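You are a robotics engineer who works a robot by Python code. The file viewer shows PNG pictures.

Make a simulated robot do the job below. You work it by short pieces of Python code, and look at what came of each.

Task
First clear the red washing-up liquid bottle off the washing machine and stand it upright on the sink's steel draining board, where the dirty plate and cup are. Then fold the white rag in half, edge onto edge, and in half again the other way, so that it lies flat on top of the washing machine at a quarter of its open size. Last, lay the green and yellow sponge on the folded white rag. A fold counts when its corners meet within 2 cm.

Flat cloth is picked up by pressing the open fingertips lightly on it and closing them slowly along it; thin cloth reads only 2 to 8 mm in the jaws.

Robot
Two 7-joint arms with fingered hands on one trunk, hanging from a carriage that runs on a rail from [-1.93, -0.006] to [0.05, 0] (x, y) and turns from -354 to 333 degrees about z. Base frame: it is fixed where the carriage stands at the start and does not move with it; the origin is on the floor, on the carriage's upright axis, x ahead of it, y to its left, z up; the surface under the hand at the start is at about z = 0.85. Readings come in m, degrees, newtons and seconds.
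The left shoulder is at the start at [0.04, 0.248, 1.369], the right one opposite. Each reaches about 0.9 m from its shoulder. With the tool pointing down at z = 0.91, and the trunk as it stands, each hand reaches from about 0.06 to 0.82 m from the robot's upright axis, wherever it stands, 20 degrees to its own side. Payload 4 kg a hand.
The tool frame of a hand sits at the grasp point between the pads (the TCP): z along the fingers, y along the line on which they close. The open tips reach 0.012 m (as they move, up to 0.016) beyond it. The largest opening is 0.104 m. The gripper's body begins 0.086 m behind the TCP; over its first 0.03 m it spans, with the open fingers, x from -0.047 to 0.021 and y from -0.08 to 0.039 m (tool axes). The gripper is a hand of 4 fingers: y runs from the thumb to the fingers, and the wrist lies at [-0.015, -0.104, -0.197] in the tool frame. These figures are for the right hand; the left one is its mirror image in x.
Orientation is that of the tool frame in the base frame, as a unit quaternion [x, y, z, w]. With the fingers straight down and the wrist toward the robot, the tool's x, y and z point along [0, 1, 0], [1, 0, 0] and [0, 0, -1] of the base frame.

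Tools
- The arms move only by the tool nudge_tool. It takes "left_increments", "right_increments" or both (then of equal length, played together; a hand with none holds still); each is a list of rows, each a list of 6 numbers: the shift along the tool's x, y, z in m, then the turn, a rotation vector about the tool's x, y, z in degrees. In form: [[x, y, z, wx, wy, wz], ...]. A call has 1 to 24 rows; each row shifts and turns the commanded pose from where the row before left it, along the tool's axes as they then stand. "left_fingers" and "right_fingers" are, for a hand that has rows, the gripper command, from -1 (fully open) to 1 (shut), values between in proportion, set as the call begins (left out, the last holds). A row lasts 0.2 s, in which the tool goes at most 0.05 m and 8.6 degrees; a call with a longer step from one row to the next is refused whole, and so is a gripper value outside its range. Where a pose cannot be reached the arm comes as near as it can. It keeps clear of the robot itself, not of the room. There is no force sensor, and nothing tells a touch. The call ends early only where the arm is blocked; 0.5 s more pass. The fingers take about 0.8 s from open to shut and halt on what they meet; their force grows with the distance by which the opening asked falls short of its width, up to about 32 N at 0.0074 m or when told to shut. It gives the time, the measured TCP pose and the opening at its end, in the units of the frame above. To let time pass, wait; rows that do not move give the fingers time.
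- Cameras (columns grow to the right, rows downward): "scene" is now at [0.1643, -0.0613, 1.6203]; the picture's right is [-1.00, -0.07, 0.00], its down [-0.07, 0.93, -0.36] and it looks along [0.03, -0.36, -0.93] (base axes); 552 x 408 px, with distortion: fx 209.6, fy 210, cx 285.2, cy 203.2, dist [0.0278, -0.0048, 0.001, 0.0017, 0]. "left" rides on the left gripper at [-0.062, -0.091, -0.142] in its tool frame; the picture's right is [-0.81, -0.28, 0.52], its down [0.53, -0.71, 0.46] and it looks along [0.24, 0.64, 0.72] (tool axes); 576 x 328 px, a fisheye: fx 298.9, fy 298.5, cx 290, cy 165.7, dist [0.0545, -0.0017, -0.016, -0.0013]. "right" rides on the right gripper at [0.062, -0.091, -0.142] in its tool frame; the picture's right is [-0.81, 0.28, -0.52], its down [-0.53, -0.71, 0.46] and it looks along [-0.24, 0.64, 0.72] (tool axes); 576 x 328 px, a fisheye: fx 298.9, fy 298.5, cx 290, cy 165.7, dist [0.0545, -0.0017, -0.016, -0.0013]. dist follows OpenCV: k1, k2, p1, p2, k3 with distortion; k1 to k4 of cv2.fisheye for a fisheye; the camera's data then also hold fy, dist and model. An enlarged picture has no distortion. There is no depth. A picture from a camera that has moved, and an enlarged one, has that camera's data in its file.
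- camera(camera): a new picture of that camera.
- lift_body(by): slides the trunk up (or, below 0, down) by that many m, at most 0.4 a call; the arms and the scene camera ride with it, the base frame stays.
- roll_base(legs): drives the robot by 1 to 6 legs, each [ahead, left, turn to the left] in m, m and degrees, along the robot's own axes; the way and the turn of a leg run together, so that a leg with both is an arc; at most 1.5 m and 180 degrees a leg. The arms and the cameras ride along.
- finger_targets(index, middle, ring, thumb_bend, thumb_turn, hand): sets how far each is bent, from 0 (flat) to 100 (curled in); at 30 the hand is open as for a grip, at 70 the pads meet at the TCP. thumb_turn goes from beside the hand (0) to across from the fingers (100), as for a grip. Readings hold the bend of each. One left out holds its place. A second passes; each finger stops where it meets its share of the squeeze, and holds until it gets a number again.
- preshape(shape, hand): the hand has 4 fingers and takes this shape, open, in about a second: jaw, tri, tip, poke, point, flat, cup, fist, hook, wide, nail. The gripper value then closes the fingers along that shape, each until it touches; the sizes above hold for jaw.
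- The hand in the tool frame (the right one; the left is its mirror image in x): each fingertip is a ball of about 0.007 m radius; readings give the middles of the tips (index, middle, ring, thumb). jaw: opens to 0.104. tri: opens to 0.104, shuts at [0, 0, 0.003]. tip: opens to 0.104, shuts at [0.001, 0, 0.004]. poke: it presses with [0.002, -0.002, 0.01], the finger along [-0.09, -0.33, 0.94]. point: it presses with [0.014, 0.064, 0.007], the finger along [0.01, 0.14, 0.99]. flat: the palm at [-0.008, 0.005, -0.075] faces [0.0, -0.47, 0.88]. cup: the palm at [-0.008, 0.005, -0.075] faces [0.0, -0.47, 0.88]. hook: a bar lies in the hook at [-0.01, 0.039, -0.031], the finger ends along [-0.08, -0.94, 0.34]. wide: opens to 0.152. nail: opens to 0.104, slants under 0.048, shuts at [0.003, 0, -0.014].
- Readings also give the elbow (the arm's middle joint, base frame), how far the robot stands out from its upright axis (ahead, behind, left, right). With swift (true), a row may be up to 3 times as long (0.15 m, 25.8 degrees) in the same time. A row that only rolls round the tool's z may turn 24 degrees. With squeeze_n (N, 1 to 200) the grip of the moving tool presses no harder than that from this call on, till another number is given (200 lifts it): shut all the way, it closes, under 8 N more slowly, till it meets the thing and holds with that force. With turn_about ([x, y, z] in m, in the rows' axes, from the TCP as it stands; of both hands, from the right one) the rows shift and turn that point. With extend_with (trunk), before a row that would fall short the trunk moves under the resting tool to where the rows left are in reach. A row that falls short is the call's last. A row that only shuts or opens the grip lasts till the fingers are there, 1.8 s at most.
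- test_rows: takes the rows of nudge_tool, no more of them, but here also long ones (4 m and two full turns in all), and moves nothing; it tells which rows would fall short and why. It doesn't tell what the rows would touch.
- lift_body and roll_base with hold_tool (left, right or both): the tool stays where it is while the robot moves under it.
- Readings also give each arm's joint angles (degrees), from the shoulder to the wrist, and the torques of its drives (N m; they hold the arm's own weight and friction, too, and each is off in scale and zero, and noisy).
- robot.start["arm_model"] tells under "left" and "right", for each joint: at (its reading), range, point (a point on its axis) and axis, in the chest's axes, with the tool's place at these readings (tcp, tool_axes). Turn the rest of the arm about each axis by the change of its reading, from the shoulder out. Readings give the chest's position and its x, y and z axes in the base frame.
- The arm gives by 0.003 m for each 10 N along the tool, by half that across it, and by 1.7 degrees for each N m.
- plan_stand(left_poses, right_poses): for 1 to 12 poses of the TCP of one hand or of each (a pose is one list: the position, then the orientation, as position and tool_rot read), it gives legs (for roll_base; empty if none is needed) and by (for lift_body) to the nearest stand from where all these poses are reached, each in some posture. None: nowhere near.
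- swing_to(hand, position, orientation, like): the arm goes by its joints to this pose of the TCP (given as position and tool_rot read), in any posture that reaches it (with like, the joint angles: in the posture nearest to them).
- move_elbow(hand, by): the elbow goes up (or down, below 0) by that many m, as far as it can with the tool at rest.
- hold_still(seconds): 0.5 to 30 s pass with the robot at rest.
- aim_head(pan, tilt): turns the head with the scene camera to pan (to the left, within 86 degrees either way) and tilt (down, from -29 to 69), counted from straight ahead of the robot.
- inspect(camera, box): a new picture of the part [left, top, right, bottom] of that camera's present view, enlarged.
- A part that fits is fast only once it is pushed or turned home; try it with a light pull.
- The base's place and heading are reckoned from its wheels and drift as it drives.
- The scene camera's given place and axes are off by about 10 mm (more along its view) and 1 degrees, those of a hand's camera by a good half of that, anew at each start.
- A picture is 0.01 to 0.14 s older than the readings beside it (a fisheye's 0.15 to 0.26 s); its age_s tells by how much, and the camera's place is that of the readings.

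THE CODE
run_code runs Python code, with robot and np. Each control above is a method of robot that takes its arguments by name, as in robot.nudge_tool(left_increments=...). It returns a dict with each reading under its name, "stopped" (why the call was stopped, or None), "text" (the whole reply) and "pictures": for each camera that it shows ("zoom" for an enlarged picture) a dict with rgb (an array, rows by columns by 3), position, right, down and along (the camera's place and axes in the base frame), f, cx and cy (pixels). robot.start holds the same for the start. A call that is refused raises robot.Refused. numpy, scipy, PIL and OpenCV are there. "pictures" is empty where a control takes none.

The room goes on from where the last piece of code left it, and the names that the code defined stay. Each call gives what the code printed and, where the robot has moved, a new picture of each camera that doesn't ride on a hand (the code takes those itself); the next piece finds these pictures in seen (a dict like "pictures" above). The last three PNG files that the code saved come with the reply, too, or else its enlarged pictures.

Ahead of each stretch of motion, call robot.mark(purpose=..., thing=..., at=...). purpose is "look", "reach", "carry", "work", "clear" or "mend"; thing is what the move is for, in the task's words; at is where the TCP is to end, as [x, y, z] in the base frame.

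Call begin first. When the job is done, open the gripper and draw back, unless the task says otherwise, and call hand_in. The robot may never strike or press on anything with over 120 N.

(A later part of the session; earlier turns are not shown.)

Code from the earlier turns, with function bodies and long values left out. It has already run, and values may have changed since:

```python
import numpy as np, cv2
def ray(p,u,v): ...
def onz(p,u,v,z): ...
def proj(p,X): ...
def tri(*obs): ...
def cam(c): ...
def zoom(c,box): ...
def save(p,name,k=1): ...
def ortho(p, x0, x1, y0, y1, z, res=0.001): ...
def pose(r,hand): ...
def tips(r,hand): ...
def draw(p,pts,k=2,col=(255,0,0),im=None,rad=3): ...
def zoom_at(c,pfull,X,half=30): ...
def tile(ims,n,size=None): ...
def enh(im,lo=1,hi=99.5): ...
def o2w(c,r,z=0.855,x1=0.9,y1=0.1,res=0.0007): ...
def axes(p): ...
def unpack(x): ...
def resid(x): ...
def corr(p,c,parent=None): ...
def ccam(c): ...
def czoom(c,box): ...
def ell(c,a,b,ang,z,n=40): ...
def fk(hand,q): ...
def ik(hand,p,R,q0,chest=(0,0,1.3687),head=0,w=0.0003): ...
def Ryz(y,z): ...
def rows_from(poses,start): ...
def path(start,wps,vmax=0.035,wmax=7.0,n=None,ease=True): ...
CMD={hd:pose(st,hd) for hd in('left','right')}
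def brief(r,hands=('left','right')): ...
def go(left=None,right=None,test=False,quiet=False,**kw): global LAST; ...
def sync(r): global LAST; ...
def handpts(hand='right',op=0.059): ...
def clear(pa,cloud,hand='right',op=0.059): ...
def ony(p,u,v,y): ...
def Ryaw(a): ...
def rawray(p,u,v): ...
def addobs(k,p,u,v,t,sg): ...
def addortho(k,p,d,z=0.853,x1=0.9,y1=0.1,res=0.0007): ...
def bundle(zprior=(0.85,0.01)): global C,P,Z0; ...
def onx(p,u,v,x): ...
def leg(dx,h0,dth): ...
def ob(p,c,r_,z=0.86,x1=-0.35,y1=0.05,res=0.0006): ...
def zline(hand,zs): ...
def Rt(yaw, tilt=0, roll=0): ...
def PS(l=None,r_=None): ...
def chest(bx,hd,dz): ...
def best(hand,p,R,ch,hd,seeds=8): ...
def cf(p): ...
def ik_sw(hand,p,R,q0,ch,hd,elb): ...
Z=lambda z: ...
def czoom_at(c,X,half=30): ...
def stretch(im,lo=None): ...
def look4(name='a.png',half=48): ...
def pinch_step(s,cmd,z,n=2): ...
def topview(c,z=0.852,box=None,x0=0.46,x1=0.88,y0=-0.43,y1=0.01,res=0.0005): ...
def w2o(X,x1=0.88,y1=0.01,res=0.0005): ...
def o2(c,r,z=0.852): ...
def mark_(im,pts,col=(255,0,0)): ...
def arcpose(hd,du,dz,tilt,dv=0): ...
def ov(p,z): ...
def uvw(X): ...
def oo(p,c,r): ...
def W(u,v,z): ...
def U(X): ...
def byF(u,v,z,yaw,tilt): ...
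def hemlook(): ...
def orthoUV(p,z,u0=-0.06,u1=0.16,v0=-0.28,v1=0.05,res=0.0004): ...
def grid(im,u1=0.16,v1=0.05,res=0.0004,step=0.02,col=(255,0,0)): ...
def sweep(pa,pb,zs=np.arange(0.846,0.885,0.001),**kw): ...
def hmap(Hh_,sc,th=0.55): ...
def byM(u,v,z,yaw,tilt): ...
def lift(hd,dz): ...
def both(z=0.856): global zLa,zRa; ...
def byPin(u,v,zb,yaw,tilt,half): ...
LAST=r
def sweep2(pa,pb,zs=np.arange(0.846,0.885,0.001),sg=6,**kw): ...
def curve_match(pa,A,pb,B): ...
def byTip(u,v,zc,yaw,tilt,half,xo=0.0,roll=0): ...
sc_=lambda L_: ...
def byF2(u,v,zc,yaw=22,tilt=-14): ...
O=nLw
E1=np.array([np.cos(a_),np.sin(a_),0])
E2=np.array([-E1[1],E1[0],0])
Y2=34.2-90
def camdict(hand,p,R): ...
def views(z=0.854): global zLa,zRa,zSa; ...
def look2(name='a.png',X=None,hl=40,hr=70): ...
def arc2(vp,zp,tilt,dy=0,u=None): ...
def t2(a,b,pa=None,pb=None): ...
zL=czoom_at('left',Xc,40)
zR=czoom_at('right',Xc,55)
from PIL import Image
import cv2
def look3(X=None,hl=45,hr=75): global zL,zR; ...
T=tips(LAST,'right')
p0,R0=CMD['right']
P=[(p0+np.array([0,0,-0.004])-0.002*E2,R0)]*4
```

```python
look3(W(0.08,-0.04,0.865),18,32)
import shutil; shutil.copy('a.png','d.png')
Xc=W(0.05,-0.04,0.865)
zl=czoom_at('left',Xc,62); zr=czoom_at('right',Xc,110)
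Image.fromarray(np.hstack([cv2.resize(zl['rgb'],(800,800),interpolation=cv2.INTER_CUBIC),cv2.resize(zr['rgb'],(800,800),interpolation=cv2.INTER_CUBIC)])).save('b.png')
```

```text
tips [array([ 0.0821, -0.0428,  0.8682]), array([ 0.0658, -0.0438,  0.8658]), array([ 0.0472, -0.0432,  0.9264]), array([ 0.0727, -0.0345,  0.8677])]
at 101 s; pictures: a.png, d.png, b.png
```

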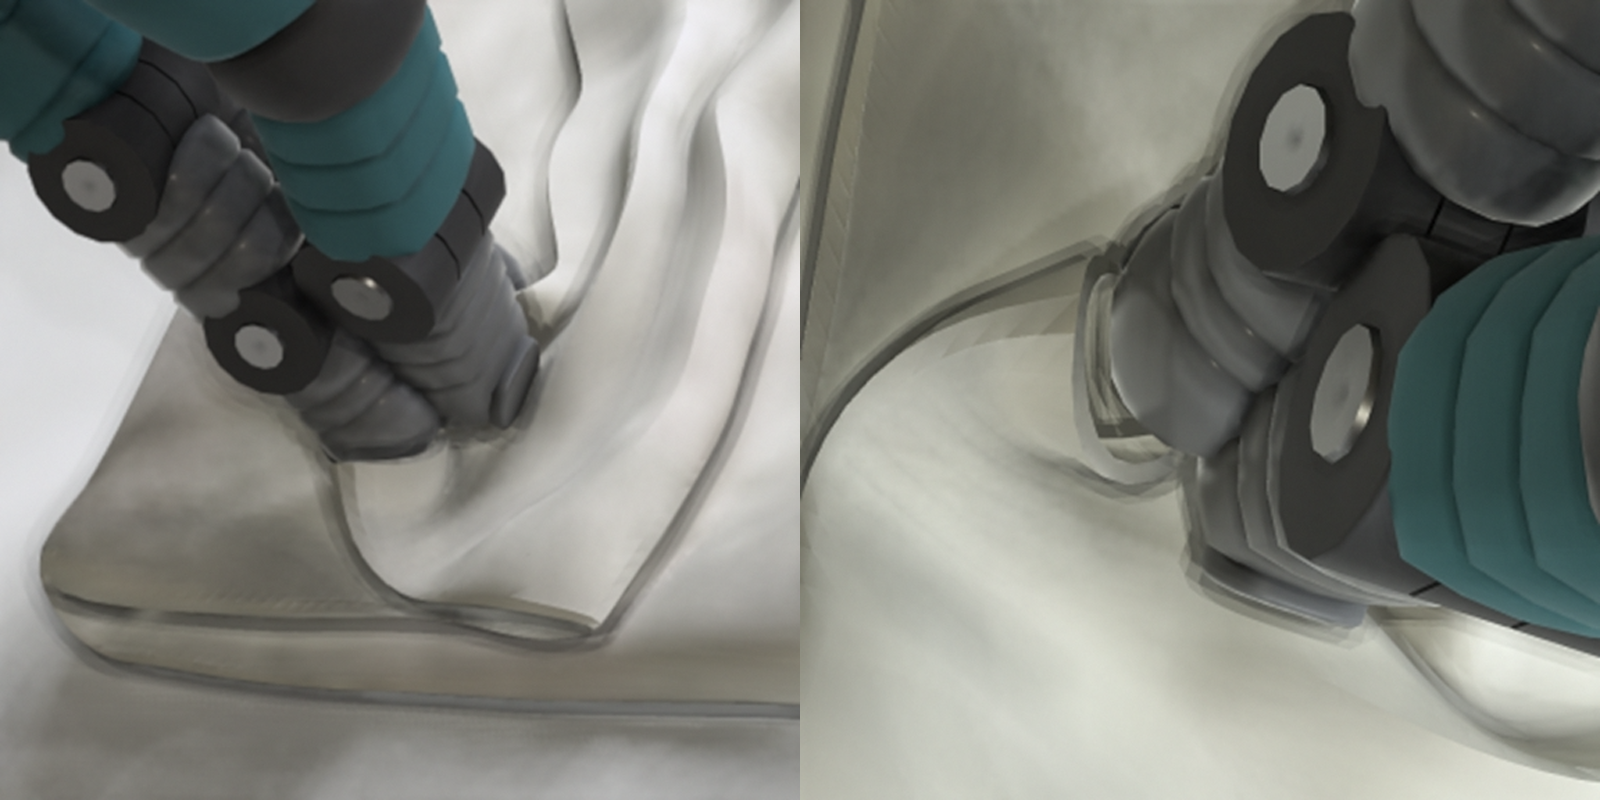

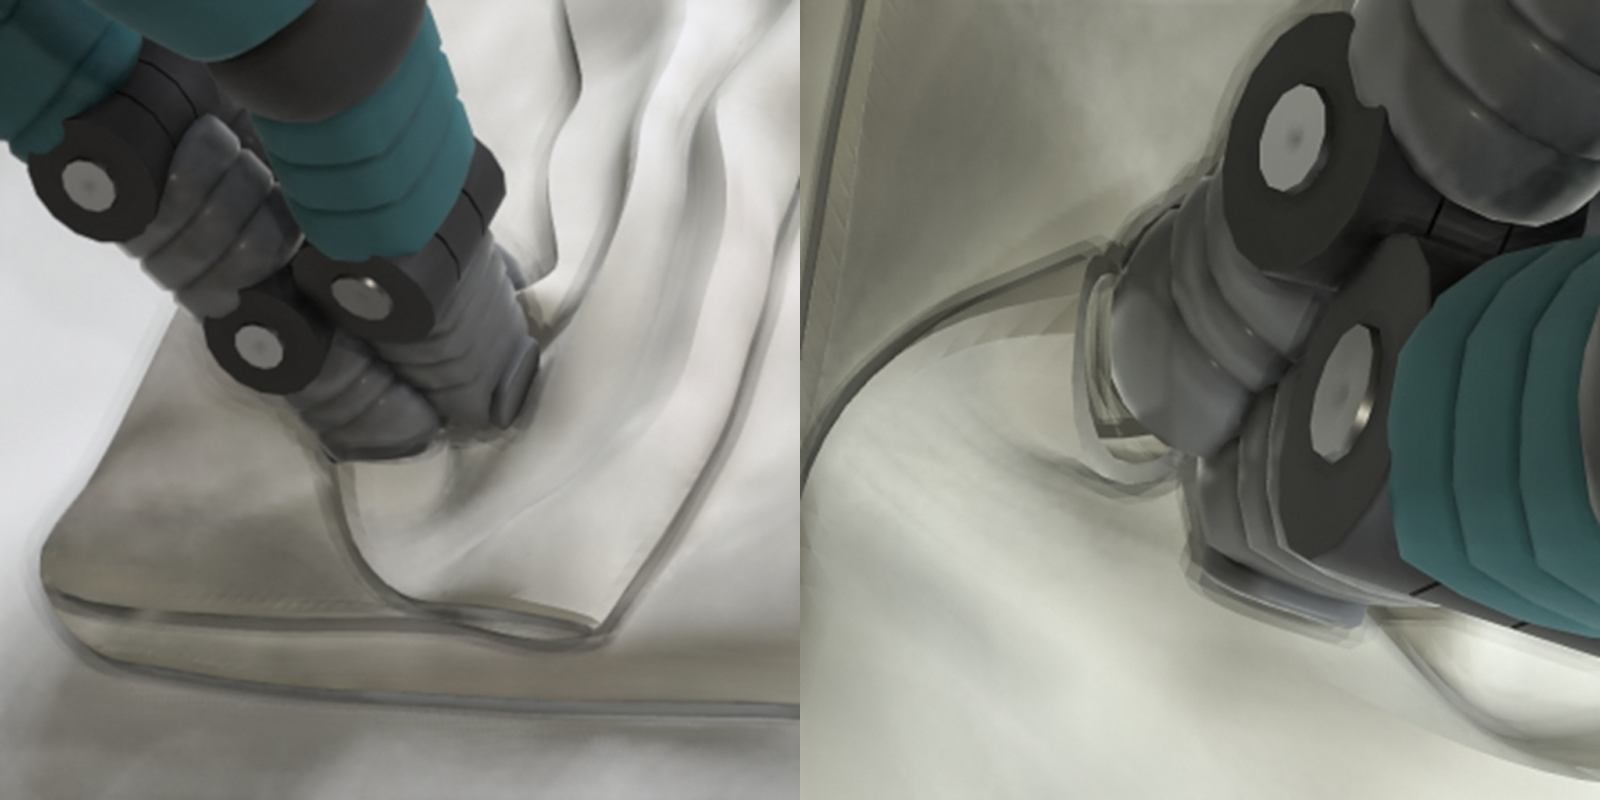

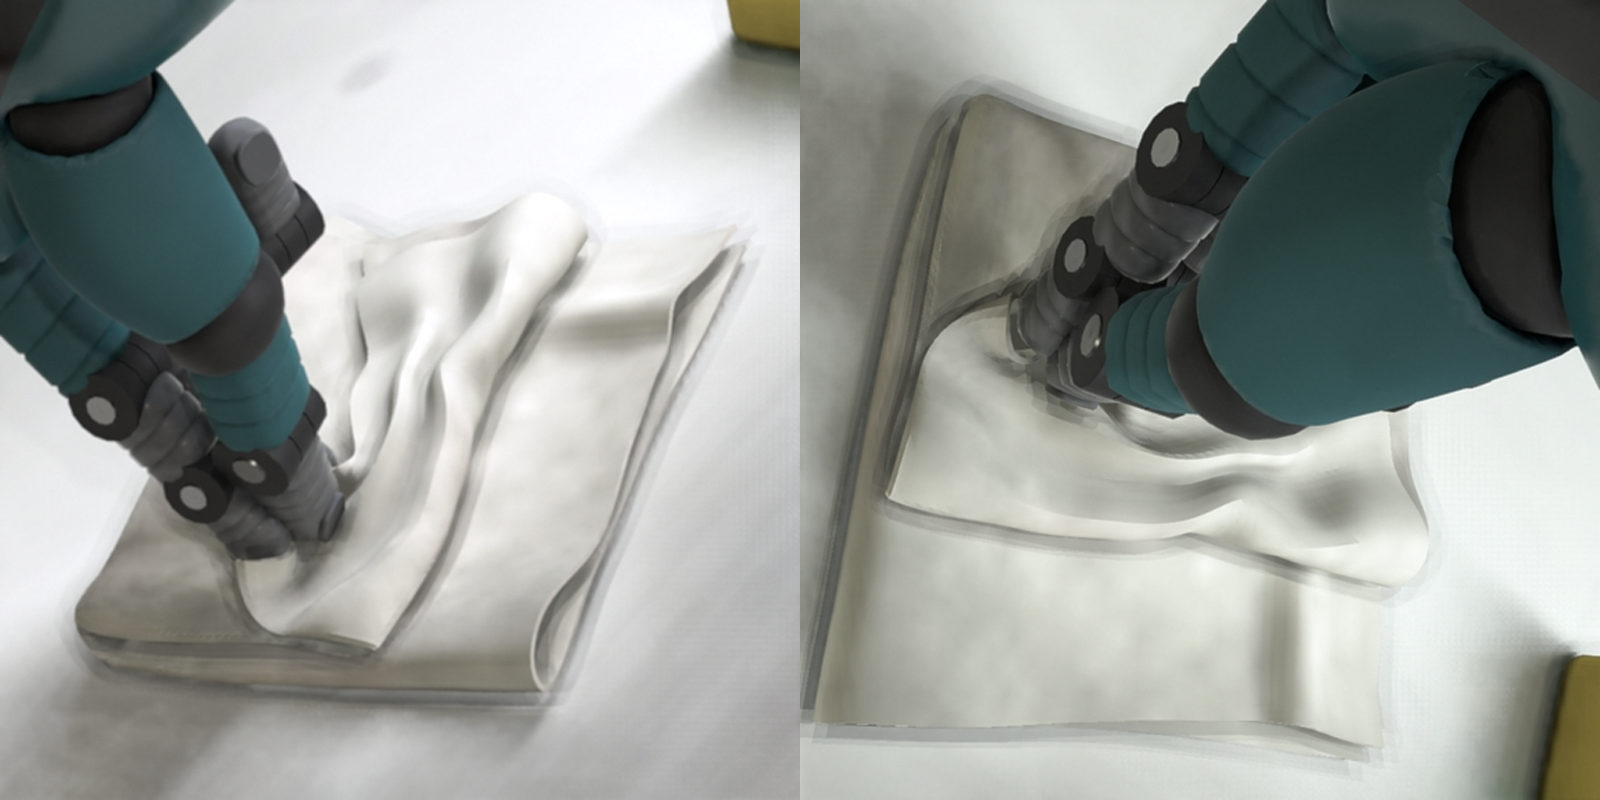

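```python
p0,R0=CMD['right']
P=[(p0+np.array([0,0,0.006])+0.001*E2,R0),(p0+np.array([0,0,0.012])+0.003*E2,R0),(p0+np.array([0,0,0.017])+0.006*E2,R0)]
r=go(right=P+[P[-1]])
look3(W(0.07,-0.035,0.875),45,80)
```

```text
t 102.2 stopped None base [0.0483, 0.0003, -4.5] chest [0.0434, -0.0, 1.27]
right [ 0.5469 -0.1371  0.89  ] err [-0.0033 -0.0001  0.0001] 0.25 w 0.0 q [20.2, -0.5, -30.8, 98.3, -20.1, -109.9, 73.1] elbow [0.2056, -0.2446, 0.9747]
tips [array([ 0.0802, -0.0333,  0.8872]), array([ 0.0621, -0.0369,  0.8849]), array([ 0.0463, -0.0405,  0.956 ]), array([ 0.0711, -0.0305,  0.8859])]
at 102 s; pictures: scene, a.png
```

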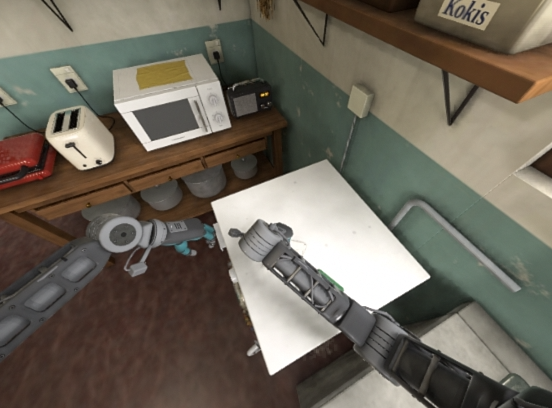

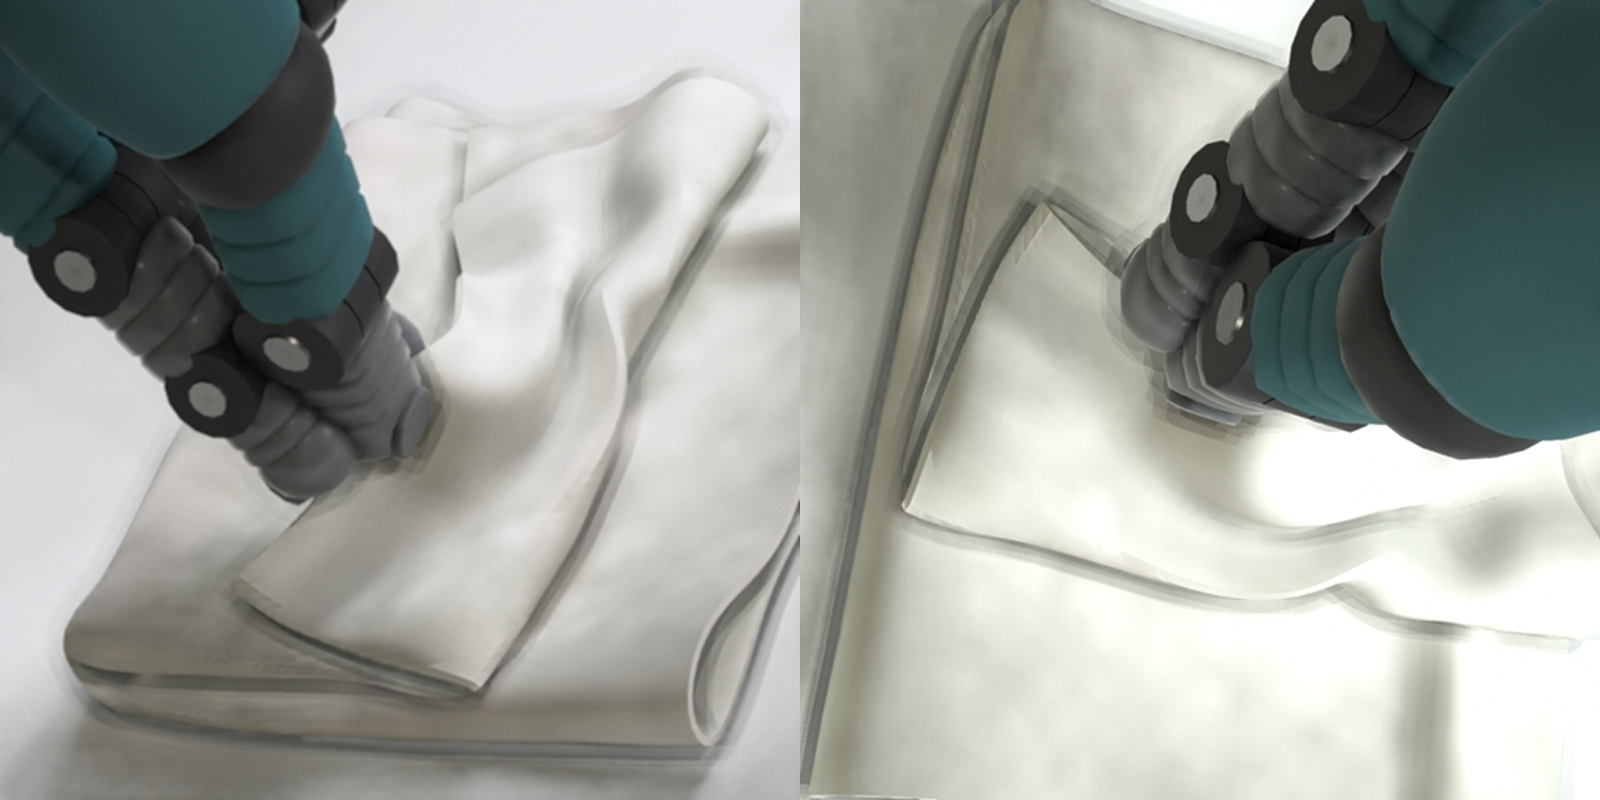

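```python
Xc=W(0.05,-0.04,0.865)
zl=czoom_at('left',Xc,66); zr=czoom_at('right',Xc,125); zs_=czoom_at('scene',Xc,30)
kw=dict(u0=-0.04,u1=0.14,v0=-0.13,v1=0.07,res=0.0003)
ims=[grid(stretch(orthoUV(p,0.855,**kw)),0.14,0.07,0.0003) for p in (zl,zr)]
Image.fromarray(np.hstack(ims)).save('b.png')
Image.fromarray(np.hstack([cv2.resize(zl['rgb'],(800,800),interpolation=cv2.INTER_CUBIC),cv2.resize(zr['rgb'],(800,800),interpolation=cv2.INTER_CUBIC)])).save('a.png')
Image.fromarray(cv2.resize(zs_['rgb'],(800,800),interpolation=cv2.INTER_CUBIC)).save('c.png')
```

```text
at 102 s; pictures: b.png, a.png, c.png
```

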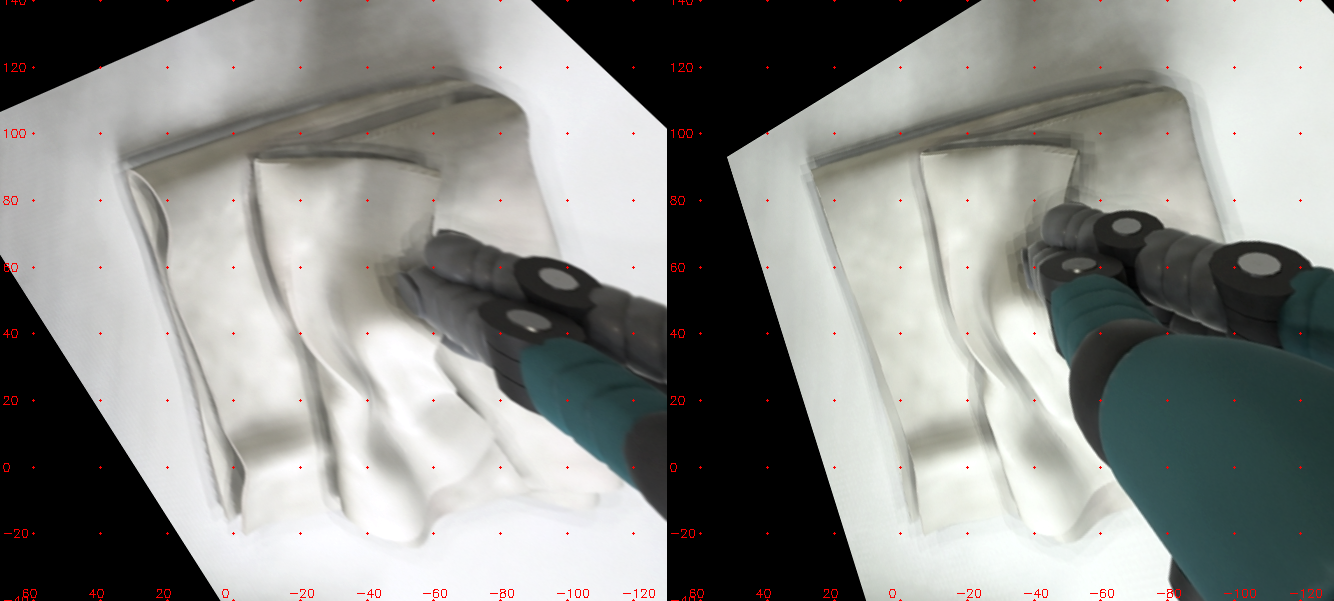

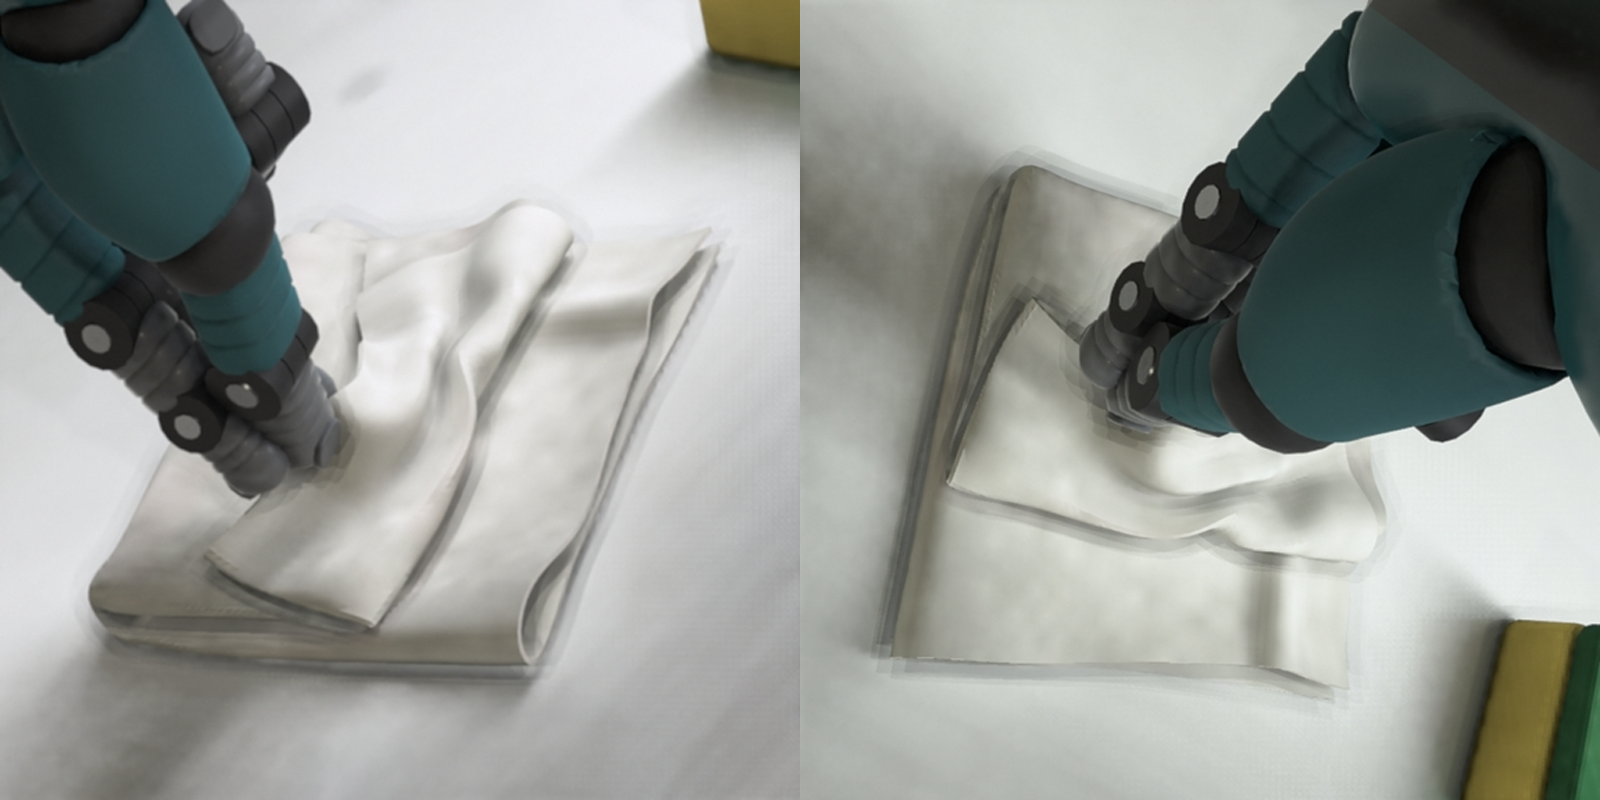

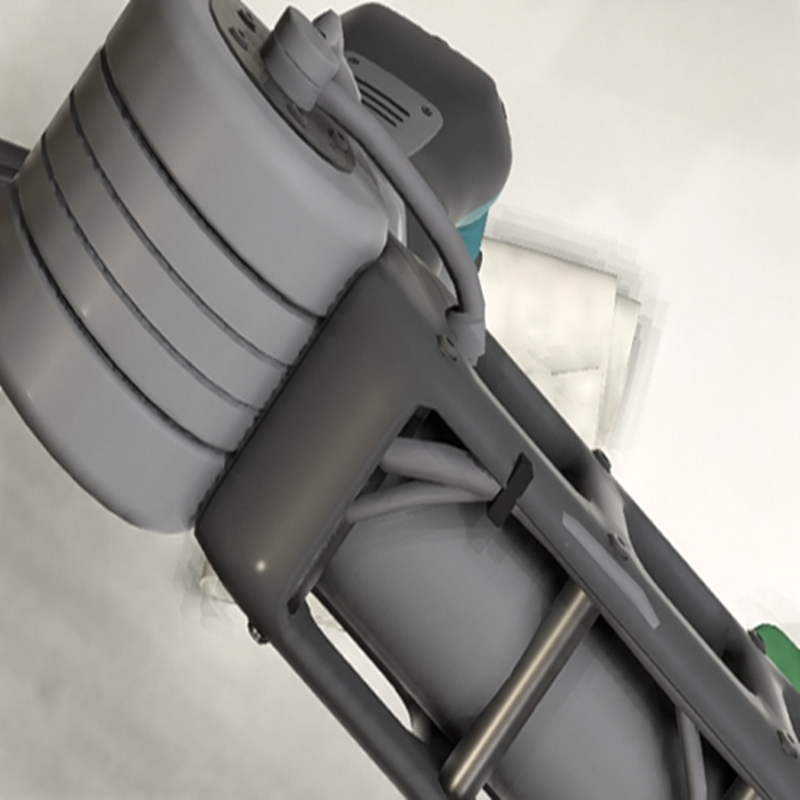

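```python
O_old,E1_old,E2_old=O.copy(),E1.copy(),E2.copy()
On=W(-0.017,-0.001,0); an=np.radians(50.2)
O=On; E1=np.array([np.cos(an),np.sin(an),0]); E2=np.array([-np.sin(an),np.cos(an),0])
print(O,U(CMD['right'][0]),U(pose(LAST,'right')[0]))
Y3=50.2-90
wps=[(W(0.077,-0.048,0.903),Rt(Y2+5,-7)),(W(0.077,-0.034,0.914),Rt(Y2+11,-6))]
P=path(CMD['right'],wps,vmax=0.009,wmax=3)
print(len(P))
robot.mark(purpose='mend',thing='white rag',at=[float(x) for x in W(0.077,0.004,0.878)])
r=go(right=P+[P[-1]])
def look4(X=None,hl=60,hr=110,z=0.856):
    global zl,zr
    X=W(0.055,-0.045,0.87) if X is None else X
    zl=czoom_at('left',X,hl); zr=czoom_at('right',X,hr)
    kw=dict(u0=-0.04,u1=0.14,v0=-0.14,v1=0.06,res=0.0003)
    Image.fromarray(np.hstack([grid(stretch(orthoUV(p,z,**kw)),0.14,0.06,0.0003) for p in (zl,zr)])).save('b.png')
    Image.fromarray(np.hstack([cv2.resize(zl['rgb'],(800,800),interpolation=cv2.INTER_CUBIC),cv2.resize(zr['rgb'],(800,800),interpolation=cv2.INTER_CUBIC)])).save('a.png')
    print('tips',[np.round(U(t),4) for t in tips(LAST,'right')])
look4()
```

```text
[ 0.4537 -0.1587  0.    ] [ 0.0784 -0.0603  0.8899] [ 0.0763 -0.0578  0.89  ]
5
t 103.5 stopped None base [0.0483, 0.0003, -4.4] chest [0.0433, 0.0002, 1.27]
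right [ 0.5277 -0.1239  0.9125] err [-0.0014 -0.0026 -0.0015] 0.21 w 0.0 q [18.9, 1.9, -34.4, 106.0, -18.6, -110.6, 65.8] elbow [0.1938, -0.2546, 0.9698]
tips [array([ 0.0829, -0.0332,  0.91  ]), array([ 0.0639, -0.0352,  0.9075]), array([ 0.0482, -0.035 ,  0.9787]), array([ 0.0735, -0.0296,  0.9082])]
at 104 s; pictures: scene, b.png, a.png
```

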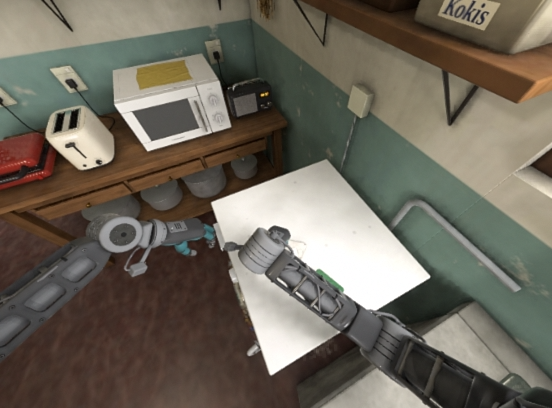

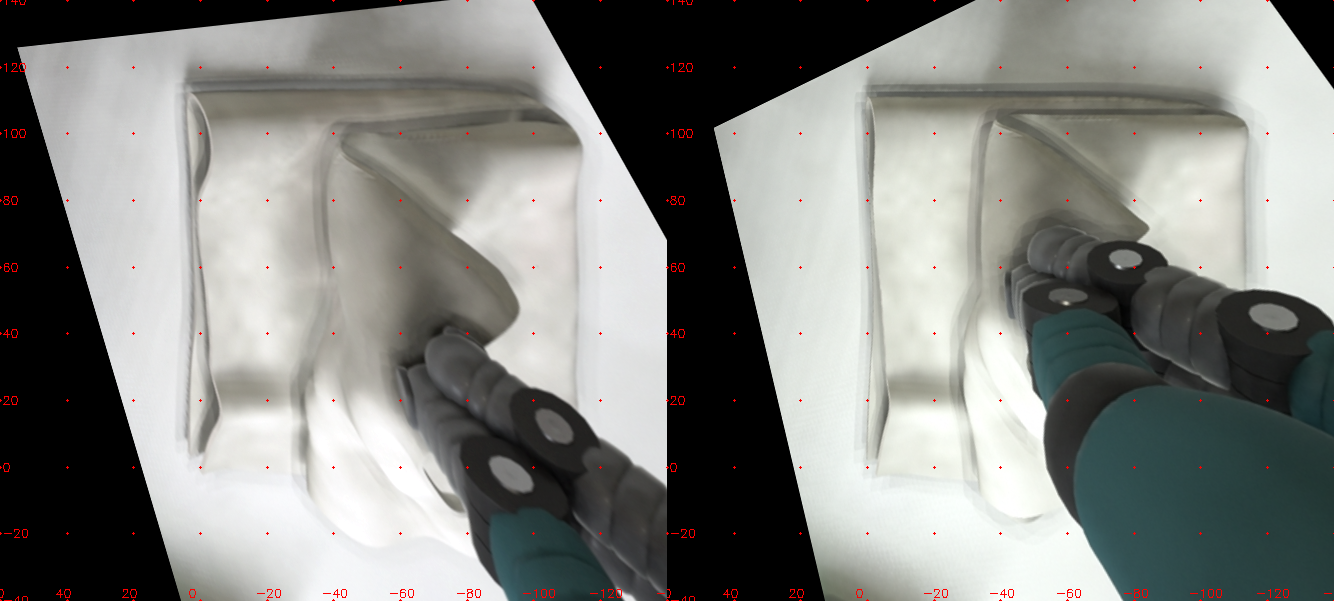

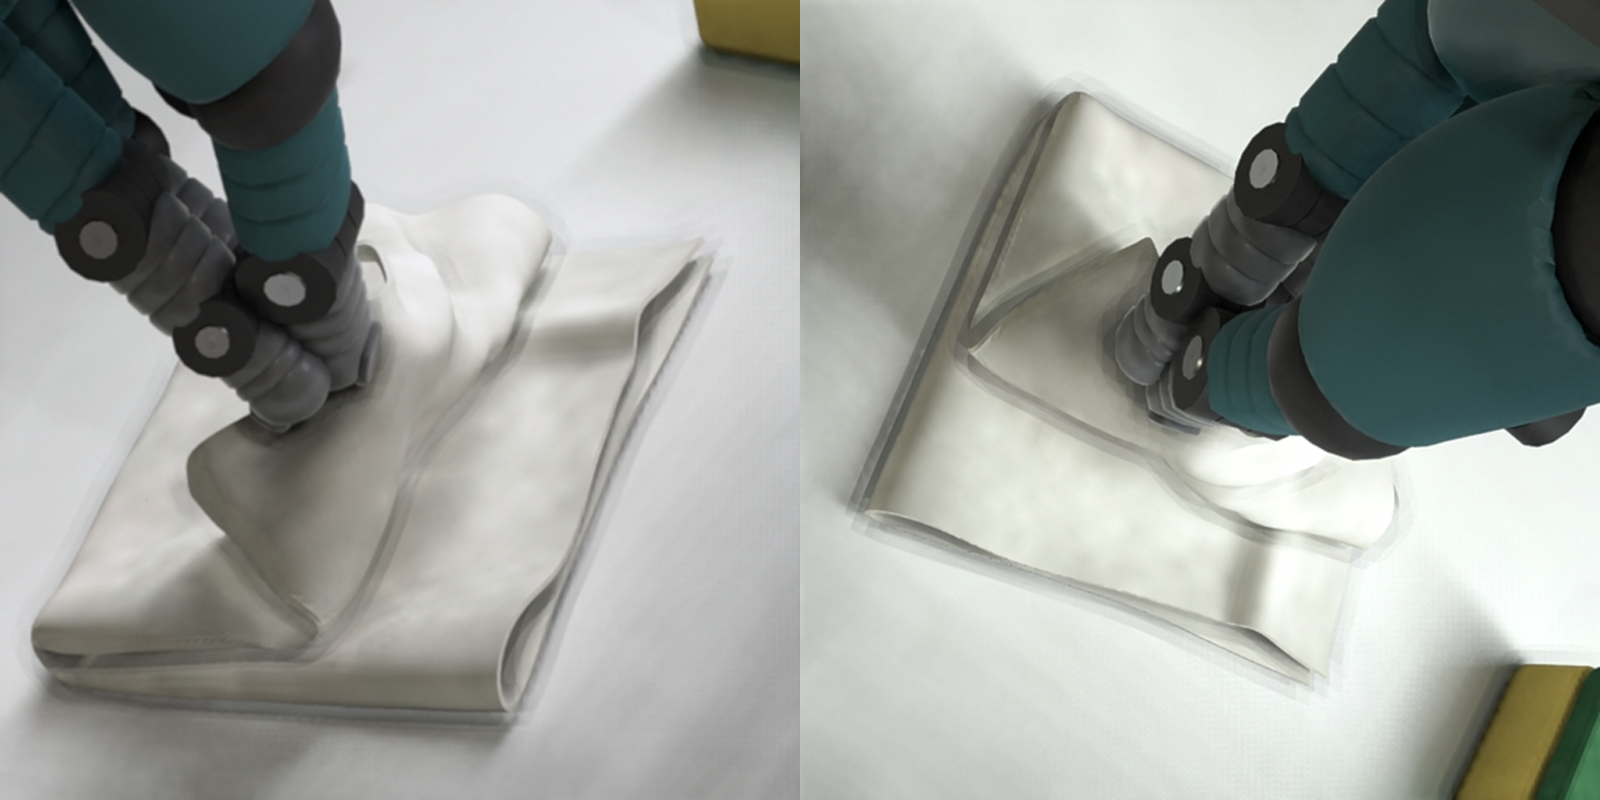

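```python
wps=[(W(0.078,-0.018,0.916),Rt(Y3-2,-5)),(W(0.079,-0.002,0.911),Rt(Y3,-4))]
P=path(CMD['right'],wps,vmax=0.009,wmax=3)
r=go(right=P+[P[-1]])
look4()
```

```text
t 105.2 stopped None base [0.0483, 0.0002, -4.5] chest [0.0434, 0.0001, 1.2701]
right [ 0.504  -0.0988  0.9088] err [-0.0018  0.0005 -0.0022] 0.12 w 0.0 q [16.1, 2.7, -39.4, 109.8, -20.7, -109.8, 65.3] elbow [0.1761, -0.2544, 0.9645]
tips [array([0.0868, 0.0018, 0.9062]), array([ 0.0681, -0.0021,  0.9039]), array([ 0.0525, -0.0004,  0.975 ]), array([0.0771, 0.0044, 0.9043])]
at 105 s; pictures: scene, b.png, a.png
```

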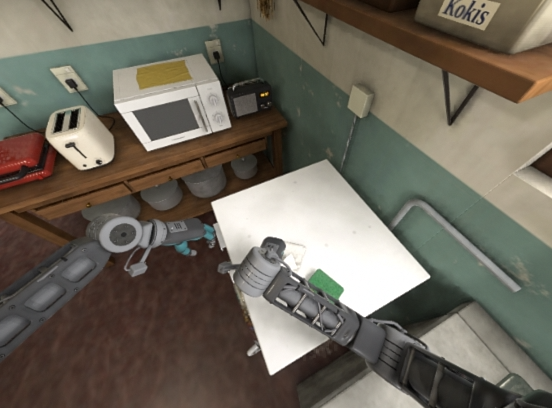

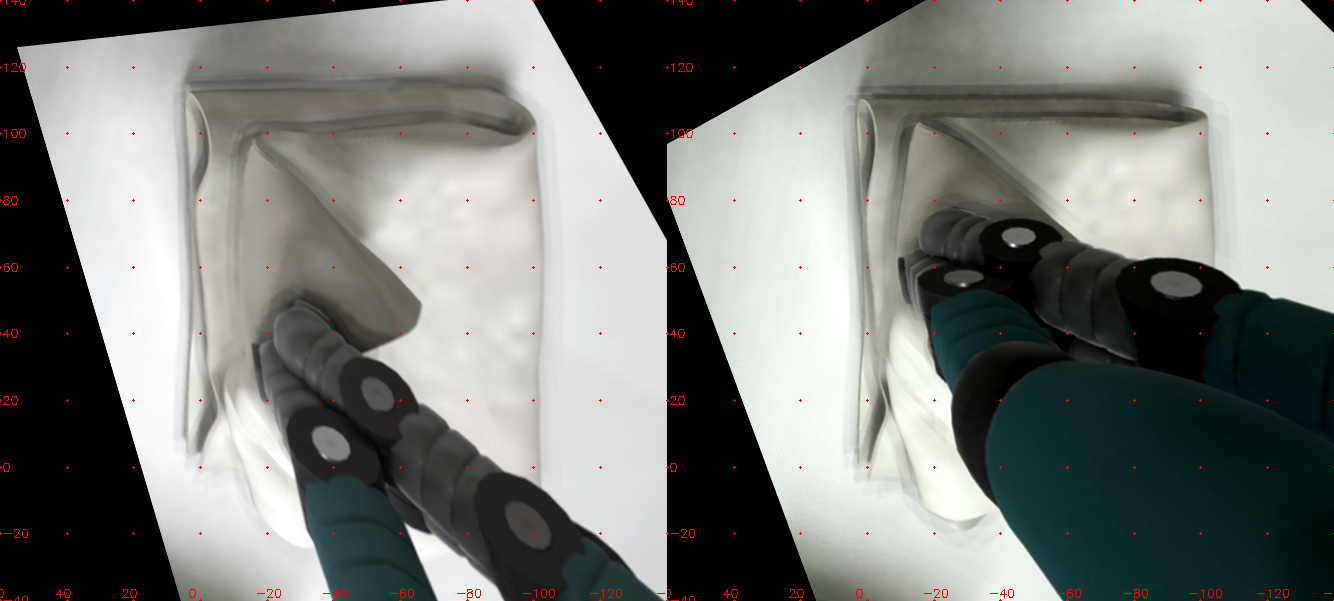

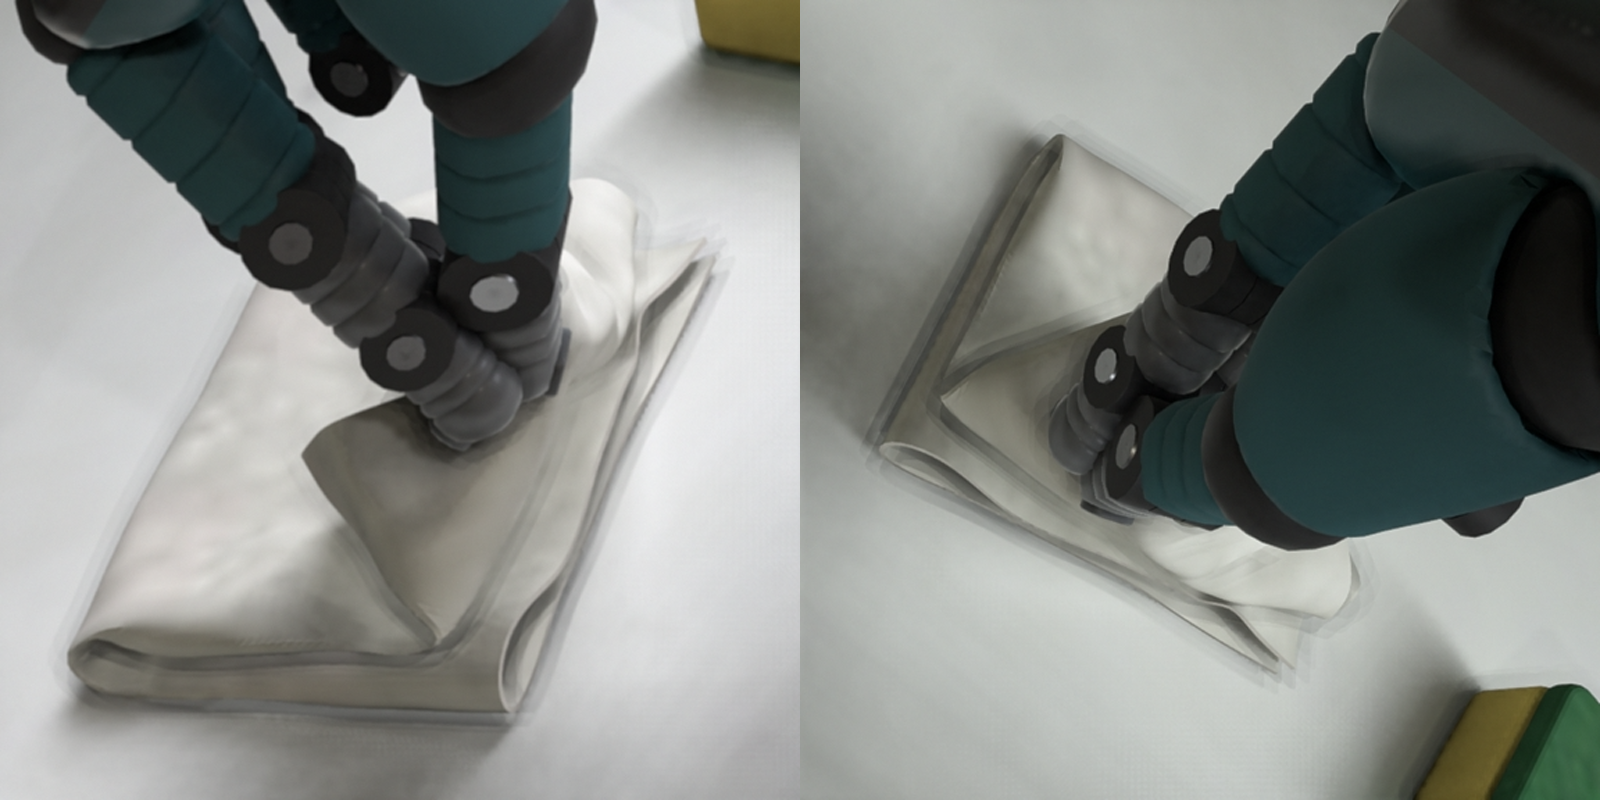

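```python
zs_=czoom_at('scene',W(0.05,-0.04,0.87),26)
Image.fromarray(cv2.resize(zs_['rgb'],(1000,1000),interpolation=cv2.INTER_CUBIC)).save('c.png')
look3(W(0.07,-0.015,0.89),34,55)
print(U(zs_['position']))
```

```text
tips [array([0.0868, 0.0018, 0.9062]), array([ 0.0681, -0.0021,  0.9039]), array([ 0.0525, -0.0004,  0.975 ]), array([0.0771, 0.0044, 0.9043])]
[-0.025   0.205   1.5347]
at 105 s; pictures: c.png, a.png
```

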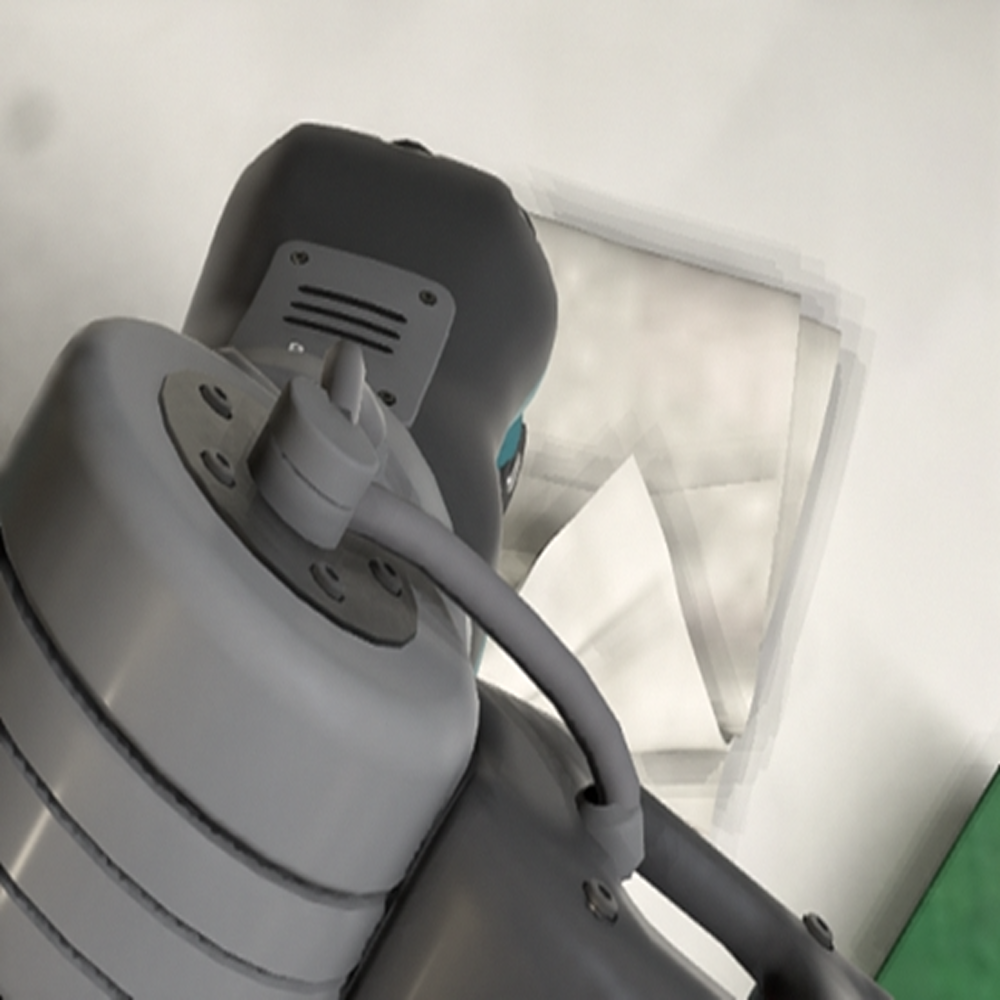

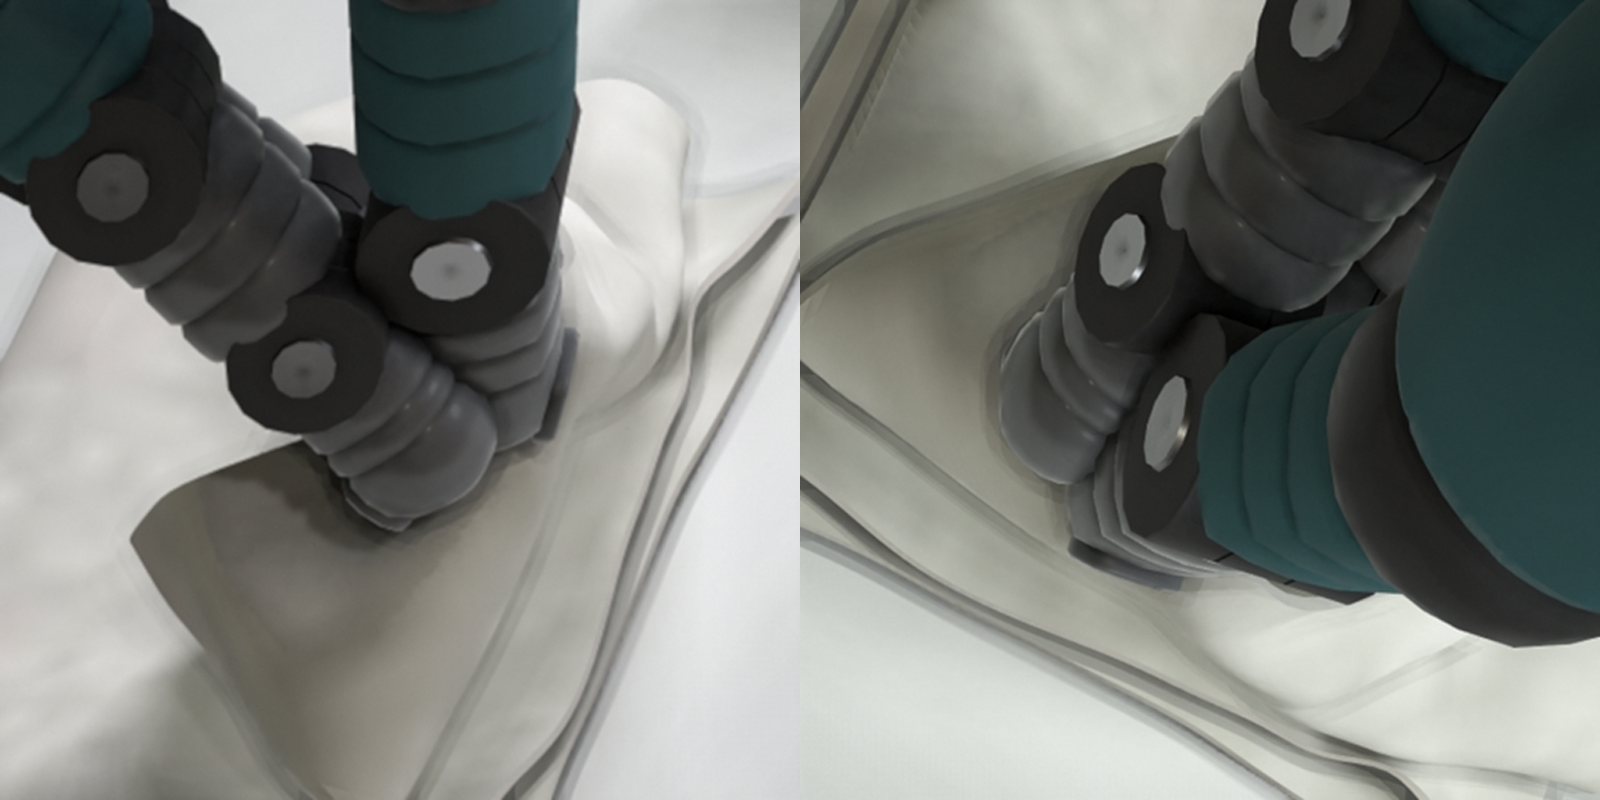

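```python
wps=[(W(0.079,-0.025,0.903),Rt(Y3,-4)),(W(0.079,-0.045,0.887),Rt(Y3,-4)),(W(0.079,-0.066,0.884),Rt(Y3,-4))]
P=path(CMD['right'],wps,vmax=0.011,wmax=3)
robot.mark(purpose='mend',thing='white rag',at=[float(x) for x in P[-1][0]])
r=go(right=P+[P[-1]])
look4()
```

```text
t 107.6 stopped None base [0.0483, 0.0002, -4.4] chest [0.0433, 0.0003, 1.2694]
right [ 0.5534 -0.1407  0.8826] err [-0.0016 -0.0004 -0.0014] 0.12 w 0.0 q [19.2, 5.4, -34.3, 101.7, -15.8, -101.7, 63.8] elbow [0.1949, -0.2745, 0.9677]
tips [array([ 0.0863, -0.063 ,  0.88  ]), array([ 0.0676, -0.0668,  0.8777]), array([ 0.0519, -0.0652,  0.9488]), array([ 0.0766, -0.0604,  0.8781])]
at 108 s; pictures: scene, b.png, a.png
```

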